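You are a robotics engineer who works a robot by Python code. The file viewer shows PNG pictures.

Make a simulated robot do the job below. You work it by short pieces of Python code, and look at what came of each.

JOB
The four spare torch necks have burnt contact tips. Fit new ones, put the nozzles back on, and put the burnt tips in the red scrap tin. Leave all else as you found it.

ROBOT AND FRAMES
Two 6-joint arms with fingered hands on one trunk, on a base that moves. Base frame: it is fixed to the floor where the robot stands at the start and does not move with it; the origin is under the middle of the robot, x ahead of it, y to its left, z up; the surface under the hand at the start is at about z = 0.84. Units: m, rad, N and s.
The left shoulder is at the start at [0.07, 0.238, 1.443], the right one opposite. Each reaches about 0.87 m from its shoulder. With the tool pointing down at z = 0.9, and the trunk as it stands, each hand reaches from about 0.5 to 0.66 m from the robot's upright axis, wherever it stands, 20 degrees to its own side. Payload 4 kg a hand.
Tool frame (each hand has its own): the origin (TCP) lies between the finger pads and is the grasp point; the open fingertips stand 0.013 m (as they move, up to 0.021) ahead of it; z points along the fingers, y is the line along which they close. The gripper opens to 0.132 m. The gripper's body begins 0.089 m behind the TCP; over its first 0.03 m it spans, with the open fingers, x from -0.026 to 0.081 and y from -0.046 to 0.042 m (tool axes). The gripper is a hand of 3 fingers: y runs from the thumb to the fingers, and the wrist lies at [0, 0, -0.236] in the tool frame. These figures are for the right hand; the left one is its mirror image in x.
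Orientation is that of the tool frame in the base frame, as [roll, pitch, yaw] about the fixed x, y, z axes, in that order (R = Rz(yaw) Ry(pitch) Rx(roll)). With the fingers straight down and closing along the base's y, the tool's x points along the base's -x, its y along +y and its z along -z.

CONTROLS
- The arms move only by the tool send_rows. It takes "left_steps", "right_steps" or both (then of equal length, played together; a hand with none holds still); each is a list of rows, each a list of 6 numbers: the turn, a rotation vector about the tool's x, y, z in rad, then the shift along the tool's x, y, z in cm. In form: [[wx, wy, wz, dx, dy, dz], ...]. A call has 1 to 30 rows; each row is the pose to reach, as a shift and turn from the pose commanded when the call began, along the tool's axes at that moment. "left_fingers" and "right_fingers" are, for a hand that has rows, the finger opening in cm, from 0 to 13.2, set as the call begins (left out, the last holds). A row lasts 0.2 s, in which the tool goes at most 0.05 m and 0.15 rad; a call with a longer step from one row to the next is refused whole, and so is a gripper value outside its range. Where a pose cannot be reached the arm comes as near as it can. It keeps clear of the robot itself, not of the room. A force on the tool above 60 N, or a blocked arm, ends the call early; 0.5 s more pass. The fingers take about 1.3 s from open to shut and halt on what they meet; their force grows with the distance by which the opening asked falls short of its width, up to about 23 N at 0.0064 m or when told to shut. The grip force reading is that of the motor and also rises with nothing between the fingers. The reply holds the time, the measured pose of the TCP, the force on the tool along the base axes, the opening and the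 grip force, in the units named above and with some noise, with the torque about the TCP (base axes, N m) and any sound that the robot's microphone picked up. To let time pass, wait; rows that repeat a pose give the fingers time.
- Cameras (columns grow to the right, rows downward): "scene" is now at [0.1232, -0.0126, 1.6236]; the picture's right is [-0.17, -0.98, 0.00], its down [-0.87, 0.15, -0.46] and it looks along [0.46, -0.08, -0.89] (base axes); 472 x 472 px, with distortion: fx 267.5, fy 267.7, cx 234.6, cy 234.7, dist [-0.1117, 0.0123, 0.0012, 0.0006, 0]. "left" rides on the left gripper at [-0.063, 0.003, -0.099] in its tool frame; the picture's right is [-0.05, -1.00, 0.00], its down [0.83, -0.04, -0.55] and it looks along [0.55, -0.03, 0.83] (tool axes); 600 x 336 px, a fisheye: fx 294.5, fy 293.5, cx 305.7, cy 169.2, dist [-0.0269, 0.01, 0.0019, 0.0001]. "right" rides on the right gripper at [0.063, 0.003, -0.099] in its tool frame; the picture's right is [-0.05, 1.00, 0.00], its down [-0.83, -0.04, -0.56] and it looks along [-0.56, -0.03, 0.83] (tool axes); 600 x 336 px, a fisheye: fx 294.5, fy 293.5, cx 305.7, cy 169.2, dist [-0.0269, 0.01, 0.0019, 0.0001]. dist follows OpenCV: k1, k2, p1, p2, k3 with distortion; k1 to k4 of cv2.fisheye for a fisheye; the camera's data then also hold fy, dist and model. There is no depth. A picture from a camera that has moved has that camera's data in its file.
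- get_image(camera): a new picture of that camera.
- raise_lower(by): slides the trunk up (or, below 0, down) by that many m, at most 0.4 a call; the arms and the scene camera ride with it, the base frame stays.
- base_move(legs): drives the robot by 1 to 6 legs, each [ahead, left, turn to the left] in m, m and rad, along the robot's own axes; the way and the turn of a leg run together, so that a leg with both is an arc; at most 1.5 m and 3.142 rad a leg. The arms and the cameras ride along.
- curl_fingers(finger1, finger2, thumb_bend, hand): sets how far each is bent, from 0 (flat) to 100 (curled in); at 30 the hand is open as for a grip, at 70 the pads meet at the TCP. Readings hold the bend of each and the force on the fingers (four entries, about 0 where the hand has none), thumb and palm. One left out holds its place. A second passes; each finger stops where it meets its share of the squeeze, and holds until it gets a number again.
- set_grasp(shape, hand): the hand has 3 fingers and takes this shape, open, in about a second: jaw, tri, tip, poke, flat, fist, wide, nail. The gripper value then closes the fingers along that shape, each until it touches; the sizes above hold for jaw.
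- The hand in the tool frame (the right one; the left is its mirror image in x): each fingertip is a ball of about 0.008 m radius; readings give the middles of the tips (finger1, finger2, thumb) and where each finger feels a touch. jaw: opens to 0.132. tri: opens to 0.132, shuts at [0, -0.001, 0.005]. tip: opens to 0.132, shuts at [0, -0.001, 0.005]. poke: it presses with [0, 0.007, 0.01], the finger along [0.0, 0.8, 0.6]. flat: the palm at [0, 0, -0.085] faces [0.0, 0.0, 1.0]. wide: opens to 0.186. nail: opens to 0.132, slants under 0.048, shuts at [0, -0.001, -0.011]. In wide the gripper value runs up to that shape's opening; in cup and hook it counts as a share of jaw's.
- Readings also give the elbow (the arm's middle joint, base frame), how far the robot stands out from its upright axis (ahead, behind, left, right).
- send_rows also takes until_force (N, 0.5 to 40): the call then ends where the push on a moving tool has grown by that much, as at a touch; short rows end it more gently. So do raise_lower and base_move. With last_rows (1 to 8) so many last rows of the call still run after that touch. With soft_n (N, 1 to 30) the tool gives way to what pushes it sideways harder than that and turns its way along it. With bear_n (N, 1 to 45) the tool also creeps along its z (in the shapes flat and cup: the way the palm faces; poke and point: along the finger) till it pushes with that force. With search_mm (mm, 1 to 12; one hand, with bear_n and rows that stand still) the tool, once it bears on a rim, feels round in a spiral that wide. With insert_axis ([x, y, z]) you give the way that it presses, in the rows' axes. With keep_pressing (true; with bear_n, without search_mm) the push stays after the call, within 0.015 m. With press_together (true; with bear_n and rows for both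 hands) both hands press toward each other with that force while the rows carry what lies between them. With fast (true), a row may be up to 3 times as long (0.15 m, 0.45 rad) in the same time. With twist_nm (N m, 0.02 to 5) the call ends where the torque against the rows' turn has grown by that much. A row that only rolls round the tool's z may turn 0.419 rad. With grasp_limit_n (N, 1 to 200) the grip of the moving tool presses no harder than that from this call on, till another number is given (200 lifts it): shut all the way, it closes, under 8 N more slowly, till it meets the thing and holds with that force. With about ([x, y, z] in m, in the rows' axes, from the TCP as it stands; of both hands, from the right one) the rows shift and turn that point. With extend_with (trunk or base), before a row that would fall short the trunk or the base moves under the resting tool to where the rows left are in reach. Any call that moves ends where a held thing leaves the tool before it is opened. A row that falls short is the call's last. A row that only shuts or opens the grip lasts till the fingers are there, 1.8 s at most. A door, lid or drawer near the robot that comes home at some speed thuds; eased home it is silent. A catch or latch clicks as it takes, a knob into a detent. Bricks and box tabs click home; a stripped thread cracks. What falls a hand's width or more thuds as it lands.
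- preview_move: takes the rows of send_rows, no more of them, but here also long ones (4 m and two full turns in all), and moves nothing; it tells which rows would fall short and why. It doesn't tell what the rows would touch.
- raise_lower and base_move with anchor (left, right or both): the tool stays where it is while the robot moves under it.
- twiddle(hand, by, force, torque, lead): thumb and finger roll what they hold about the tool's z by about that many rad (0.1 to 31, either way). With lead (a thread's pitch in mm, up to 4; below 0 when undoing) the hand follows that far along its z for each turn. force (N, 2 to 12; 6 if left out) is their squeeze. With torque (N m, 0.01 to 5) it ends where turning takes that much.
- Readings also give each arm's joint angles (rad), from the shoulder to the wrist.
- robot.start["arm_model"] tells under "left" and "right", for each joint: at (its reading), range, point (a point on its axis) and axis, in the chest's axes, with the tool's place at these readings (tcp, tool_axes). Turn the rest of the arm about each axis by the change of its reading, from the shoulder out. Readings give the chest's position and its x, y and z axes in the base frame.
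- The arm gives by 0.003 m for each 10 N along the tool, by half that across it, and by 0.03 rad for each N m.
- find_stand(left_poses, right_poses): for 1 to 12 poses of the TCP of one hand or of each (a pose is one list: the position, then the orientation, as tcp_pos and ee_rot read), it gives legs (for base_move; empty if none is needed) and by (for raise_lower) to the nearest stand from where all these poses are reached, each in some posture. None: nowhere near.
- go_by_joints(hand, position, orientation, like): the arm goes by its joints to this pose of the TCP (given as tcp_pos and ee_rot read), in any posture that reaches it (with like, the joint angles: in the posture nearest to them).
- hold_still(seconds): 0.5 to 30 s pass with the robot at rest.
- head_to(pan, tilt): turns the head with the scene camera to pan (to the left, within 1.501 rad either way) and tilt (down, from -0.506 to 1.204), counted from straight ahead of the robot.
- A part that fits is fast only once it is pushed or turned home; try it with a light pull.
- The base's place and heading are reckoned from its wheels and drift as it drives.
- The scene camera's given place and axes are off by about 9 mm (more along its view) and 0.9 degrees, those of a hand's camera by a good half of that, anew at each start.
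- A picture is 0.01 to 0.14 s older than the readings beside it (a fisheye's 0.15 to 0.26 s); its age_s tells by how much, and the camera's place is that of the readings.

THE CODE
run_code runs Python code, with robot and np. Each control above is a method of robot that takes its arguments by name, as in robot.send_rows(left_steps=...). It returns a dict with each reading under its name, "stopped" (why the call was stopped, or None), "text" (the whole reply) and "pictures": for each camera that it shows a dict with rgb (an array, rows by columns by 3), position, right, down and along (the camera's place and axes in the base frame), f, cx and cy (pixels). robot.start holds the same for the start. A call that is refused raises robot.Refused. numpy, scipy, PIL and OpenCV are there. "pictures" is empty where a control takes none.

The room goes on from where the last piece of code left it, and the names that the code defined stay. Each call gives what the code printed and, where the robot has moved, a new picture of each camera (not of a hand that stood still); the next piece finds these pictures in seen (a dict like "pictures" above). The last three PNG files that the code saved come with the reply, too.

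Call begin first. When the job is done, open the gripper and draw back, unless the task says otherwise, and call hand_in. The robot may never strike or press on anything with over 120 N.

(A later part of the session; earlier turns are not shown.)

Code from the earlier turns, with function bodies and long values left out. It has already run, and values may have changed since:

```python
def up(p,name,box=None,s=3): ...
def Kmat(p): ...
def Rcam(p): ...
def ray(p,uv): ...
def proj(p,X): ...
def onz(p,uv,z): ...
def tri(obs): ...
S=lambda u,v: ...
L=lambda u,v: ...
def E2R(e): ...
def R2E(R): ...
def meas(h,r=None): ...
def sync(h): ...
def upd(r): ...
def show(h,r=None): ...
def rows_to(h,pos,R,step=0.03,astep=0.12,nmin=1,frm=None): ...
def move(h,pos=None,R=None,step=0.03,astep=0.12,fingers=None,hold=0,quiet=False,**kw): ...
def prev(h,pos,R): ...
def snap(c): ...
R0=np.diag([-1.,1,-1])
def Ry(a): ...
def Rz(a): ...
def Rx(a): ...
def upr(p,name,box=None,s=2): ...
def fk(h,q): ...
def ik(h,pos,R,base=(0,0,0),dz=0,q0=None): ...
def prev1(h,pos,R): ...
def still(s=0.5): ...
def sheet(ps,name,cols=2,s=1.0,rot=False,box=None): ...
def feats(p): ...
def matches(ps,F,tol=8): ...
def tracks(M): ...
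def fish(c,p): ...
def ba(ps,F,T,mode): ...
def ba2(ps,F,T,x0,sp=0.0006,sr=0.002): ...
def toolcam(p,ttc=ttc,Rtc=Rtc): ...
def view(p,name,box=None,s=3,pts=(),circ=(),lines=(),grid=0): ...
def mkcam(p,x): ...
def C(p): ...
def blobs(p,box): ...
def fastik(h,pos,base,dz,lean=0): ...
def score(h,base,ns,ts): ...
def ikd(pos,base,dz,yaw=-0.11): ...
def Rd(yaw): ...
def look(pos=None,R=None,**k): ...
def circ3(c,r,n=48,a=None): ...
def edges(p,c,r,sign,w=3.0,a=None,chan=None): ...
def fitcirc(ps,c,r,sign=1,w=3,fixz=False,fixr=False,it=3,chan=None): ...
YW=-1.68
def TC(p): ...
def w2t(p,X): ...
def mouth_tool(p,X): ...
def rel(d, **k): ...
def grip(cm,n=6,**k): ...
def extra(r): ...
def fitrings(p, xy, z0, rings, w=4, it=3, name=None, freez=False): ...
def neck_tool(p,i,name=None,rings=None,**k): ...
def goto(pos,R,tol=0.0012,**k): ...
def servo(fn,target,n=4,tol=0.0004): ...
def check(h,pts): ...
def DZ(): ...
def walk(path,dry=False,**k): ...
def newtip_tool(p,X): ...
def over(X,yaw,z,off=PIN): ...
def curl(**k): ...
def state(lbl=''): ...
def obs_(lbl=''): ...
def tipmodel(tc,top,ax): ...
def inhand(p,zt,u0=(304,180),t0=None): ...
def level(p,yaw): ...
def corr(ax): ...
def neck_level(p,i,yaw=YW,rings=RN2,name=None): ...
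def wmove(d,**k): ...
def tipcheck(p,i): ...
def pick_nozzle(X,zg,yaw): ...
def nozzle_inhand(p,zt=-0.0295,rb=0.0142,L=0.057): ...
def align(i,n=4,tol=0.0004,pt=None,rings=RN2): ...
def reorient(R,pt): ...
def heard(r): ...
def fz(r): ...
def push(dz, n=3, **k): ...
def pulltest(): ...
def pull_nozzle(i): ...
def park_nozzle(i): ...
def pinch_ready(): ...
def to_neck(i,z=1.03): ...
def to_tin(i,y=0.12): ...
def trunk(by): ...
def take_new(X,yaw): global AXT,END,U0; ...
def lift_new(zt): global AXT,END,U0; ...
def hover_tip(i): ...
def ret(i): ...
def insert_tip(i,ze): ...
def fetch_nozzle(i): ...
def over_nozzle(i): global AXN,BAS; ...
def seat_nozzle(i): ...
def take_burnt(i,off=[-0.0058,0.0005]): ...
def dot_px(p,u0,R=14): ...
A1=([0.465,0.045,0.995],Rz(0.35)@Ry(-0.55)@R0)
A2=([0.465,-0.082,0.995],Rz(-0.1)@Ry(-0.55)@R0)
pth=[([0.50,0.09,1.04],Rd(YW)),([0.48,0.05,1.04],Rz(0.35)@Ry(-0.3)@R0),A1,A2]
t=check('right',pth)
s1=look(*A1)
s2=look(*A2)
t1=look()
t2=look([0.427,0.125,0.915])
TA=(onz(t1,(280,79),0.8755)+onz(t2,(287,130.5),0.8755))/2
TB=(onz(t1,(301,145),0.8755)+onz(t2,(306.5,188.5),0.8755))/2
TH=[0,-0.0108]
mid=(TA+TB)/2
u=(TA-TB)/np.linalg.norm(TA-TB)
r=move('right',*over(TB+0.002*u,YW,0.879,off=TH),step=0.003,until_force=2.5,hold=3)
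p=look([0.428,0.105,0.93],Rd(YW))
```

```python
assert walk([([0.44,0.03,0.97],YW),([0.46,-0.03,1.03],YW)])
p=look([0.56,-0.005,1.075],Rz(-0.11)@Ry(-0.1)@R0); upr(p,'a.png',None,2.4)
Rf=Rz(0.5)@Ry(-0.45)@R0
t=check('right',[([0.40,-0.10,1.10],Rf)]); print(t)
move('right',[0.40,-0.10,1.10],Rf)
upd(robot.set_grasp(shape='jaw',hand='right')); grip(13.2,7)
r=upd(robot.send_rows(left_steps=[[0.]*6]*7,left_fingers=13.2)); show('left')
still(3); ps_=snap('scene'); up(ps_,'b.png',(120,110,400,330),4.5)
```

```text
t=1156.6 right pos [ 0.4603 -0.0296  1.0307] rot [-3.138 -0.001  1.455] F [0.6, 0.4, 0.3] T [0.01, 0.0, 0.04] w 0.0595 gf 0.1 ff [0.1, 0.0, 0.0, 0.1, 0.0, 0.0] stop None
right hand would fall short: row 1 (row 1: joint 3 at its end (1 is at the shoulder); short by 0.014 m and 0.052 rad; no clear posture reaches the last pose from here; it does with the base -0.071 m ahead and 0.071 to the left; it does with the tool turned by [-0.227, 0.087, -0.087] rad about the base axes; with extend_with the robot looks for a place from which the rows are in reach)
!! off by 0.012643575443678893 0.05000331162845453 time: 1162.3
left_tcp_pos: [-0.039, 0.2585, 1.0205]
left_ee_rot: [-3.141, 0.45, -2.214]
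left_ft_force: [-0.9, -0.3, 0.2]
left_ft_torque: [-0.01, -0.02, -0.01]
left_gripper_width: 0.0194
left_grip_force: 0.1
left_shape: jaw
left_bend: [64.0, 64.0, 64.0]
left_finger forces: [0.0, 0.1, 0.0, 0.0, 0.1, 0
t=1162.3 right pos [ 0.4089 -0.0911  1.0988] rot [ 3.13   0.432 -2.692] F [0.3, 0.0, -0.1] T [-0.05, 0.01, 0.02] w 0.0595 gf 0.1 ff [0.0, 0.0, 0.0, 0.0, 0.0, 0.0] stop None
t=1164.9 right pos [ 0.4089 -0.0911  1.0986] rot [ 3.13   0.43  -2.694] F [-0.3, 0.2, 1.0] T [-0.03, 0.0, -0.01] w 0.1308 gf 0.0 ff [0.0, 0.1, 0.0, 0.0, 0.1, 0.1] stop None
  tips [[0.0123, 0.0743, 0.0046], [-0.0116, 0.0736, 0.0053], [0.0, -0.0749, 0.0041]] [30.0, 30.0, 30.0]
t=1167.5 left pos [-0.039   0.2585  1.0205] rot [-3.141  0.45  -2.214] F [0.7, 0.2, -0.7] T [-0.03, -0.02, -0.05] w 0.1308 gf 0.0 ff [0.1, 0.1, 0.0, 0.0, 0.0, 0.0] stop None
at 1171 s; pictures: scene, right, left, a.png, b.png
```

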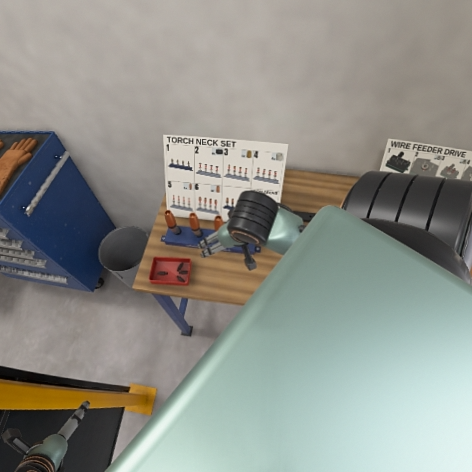

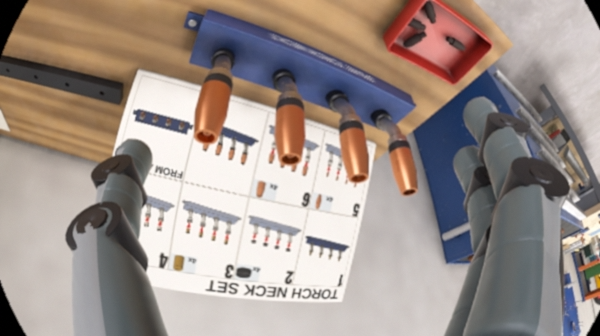

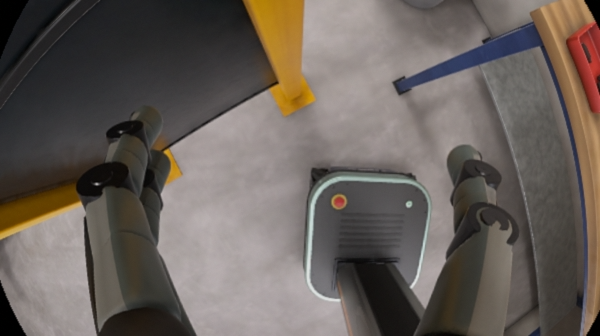

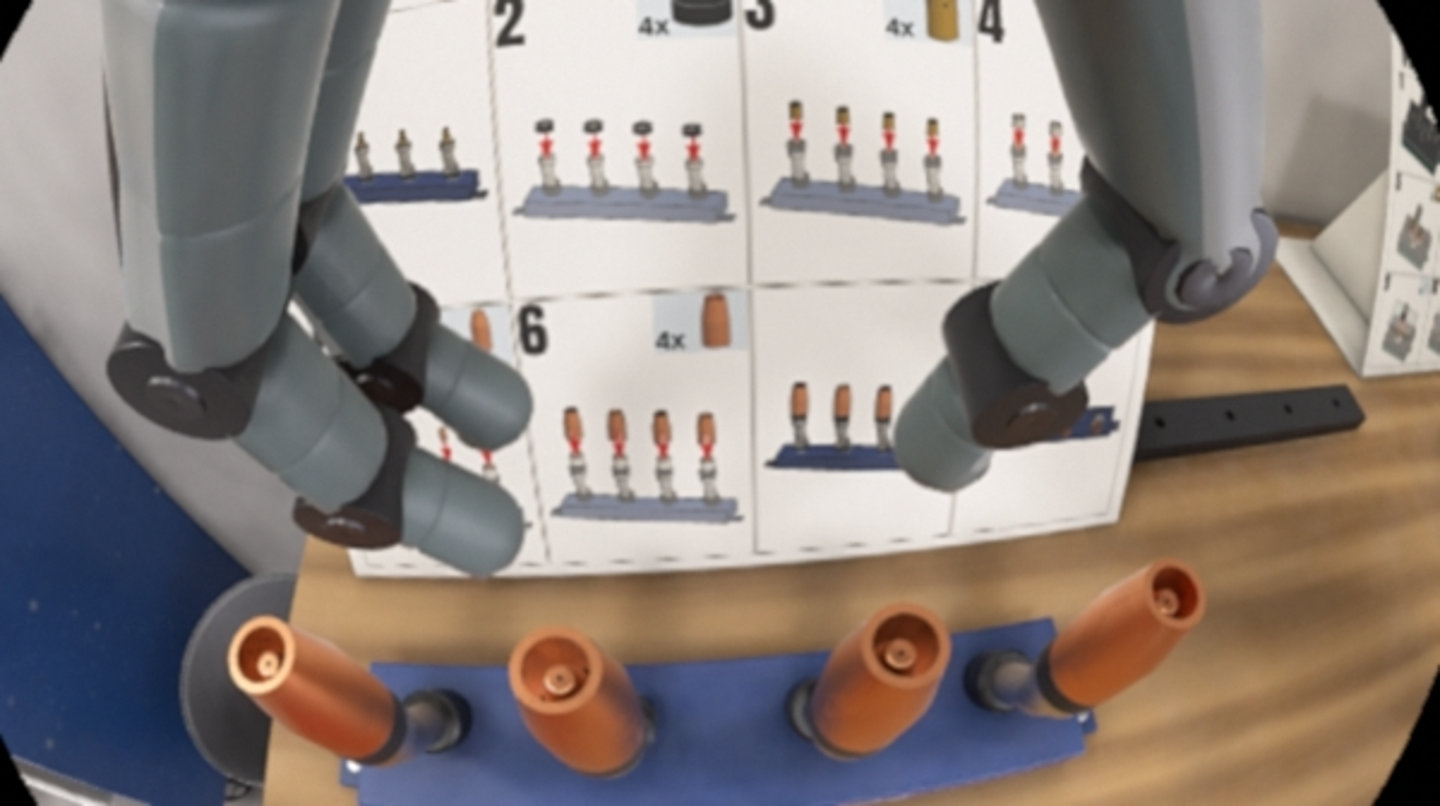

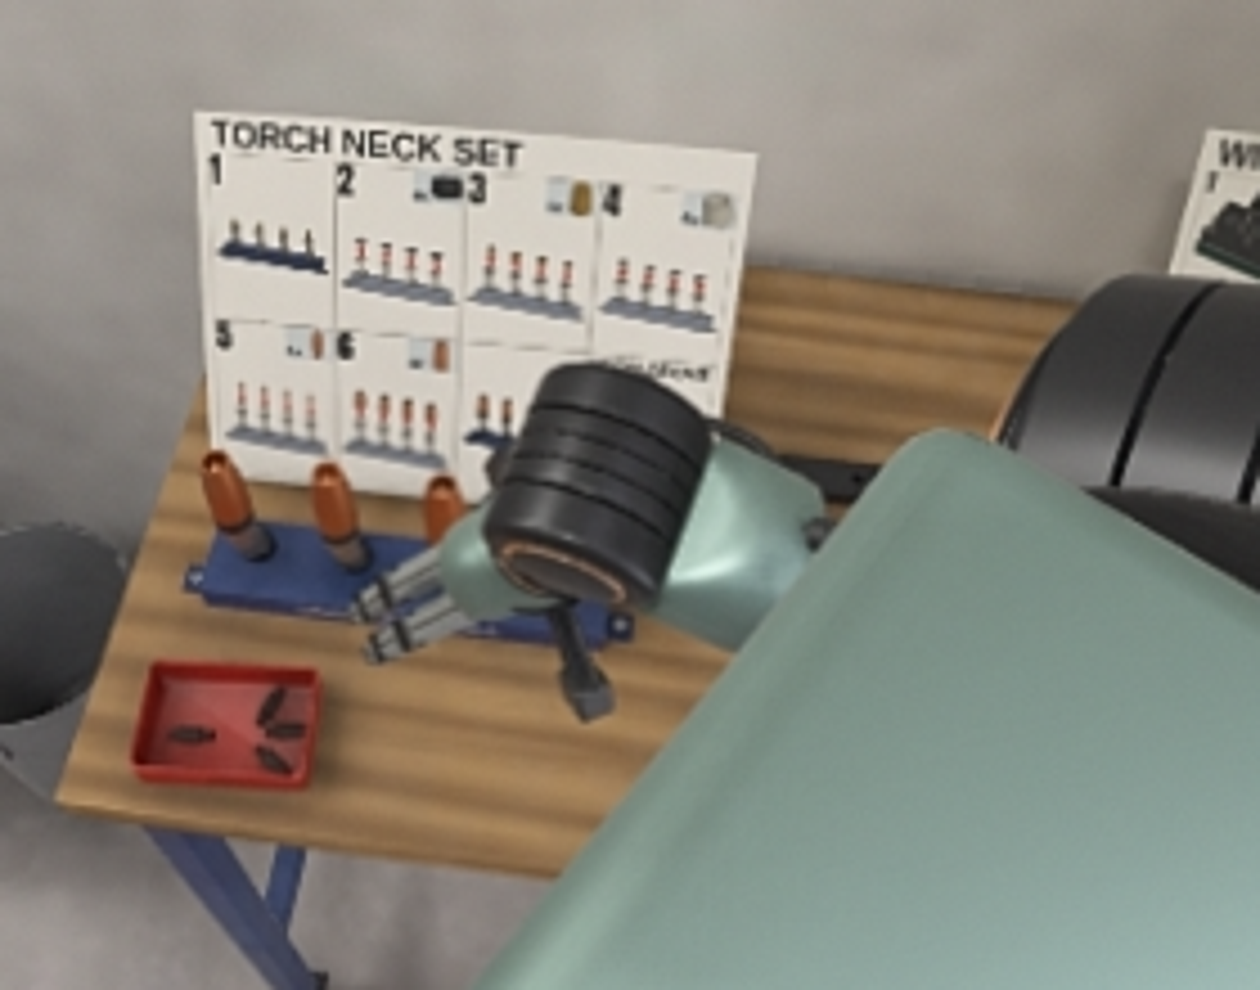

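Request:
hand_in()

```text
Handed in.
```

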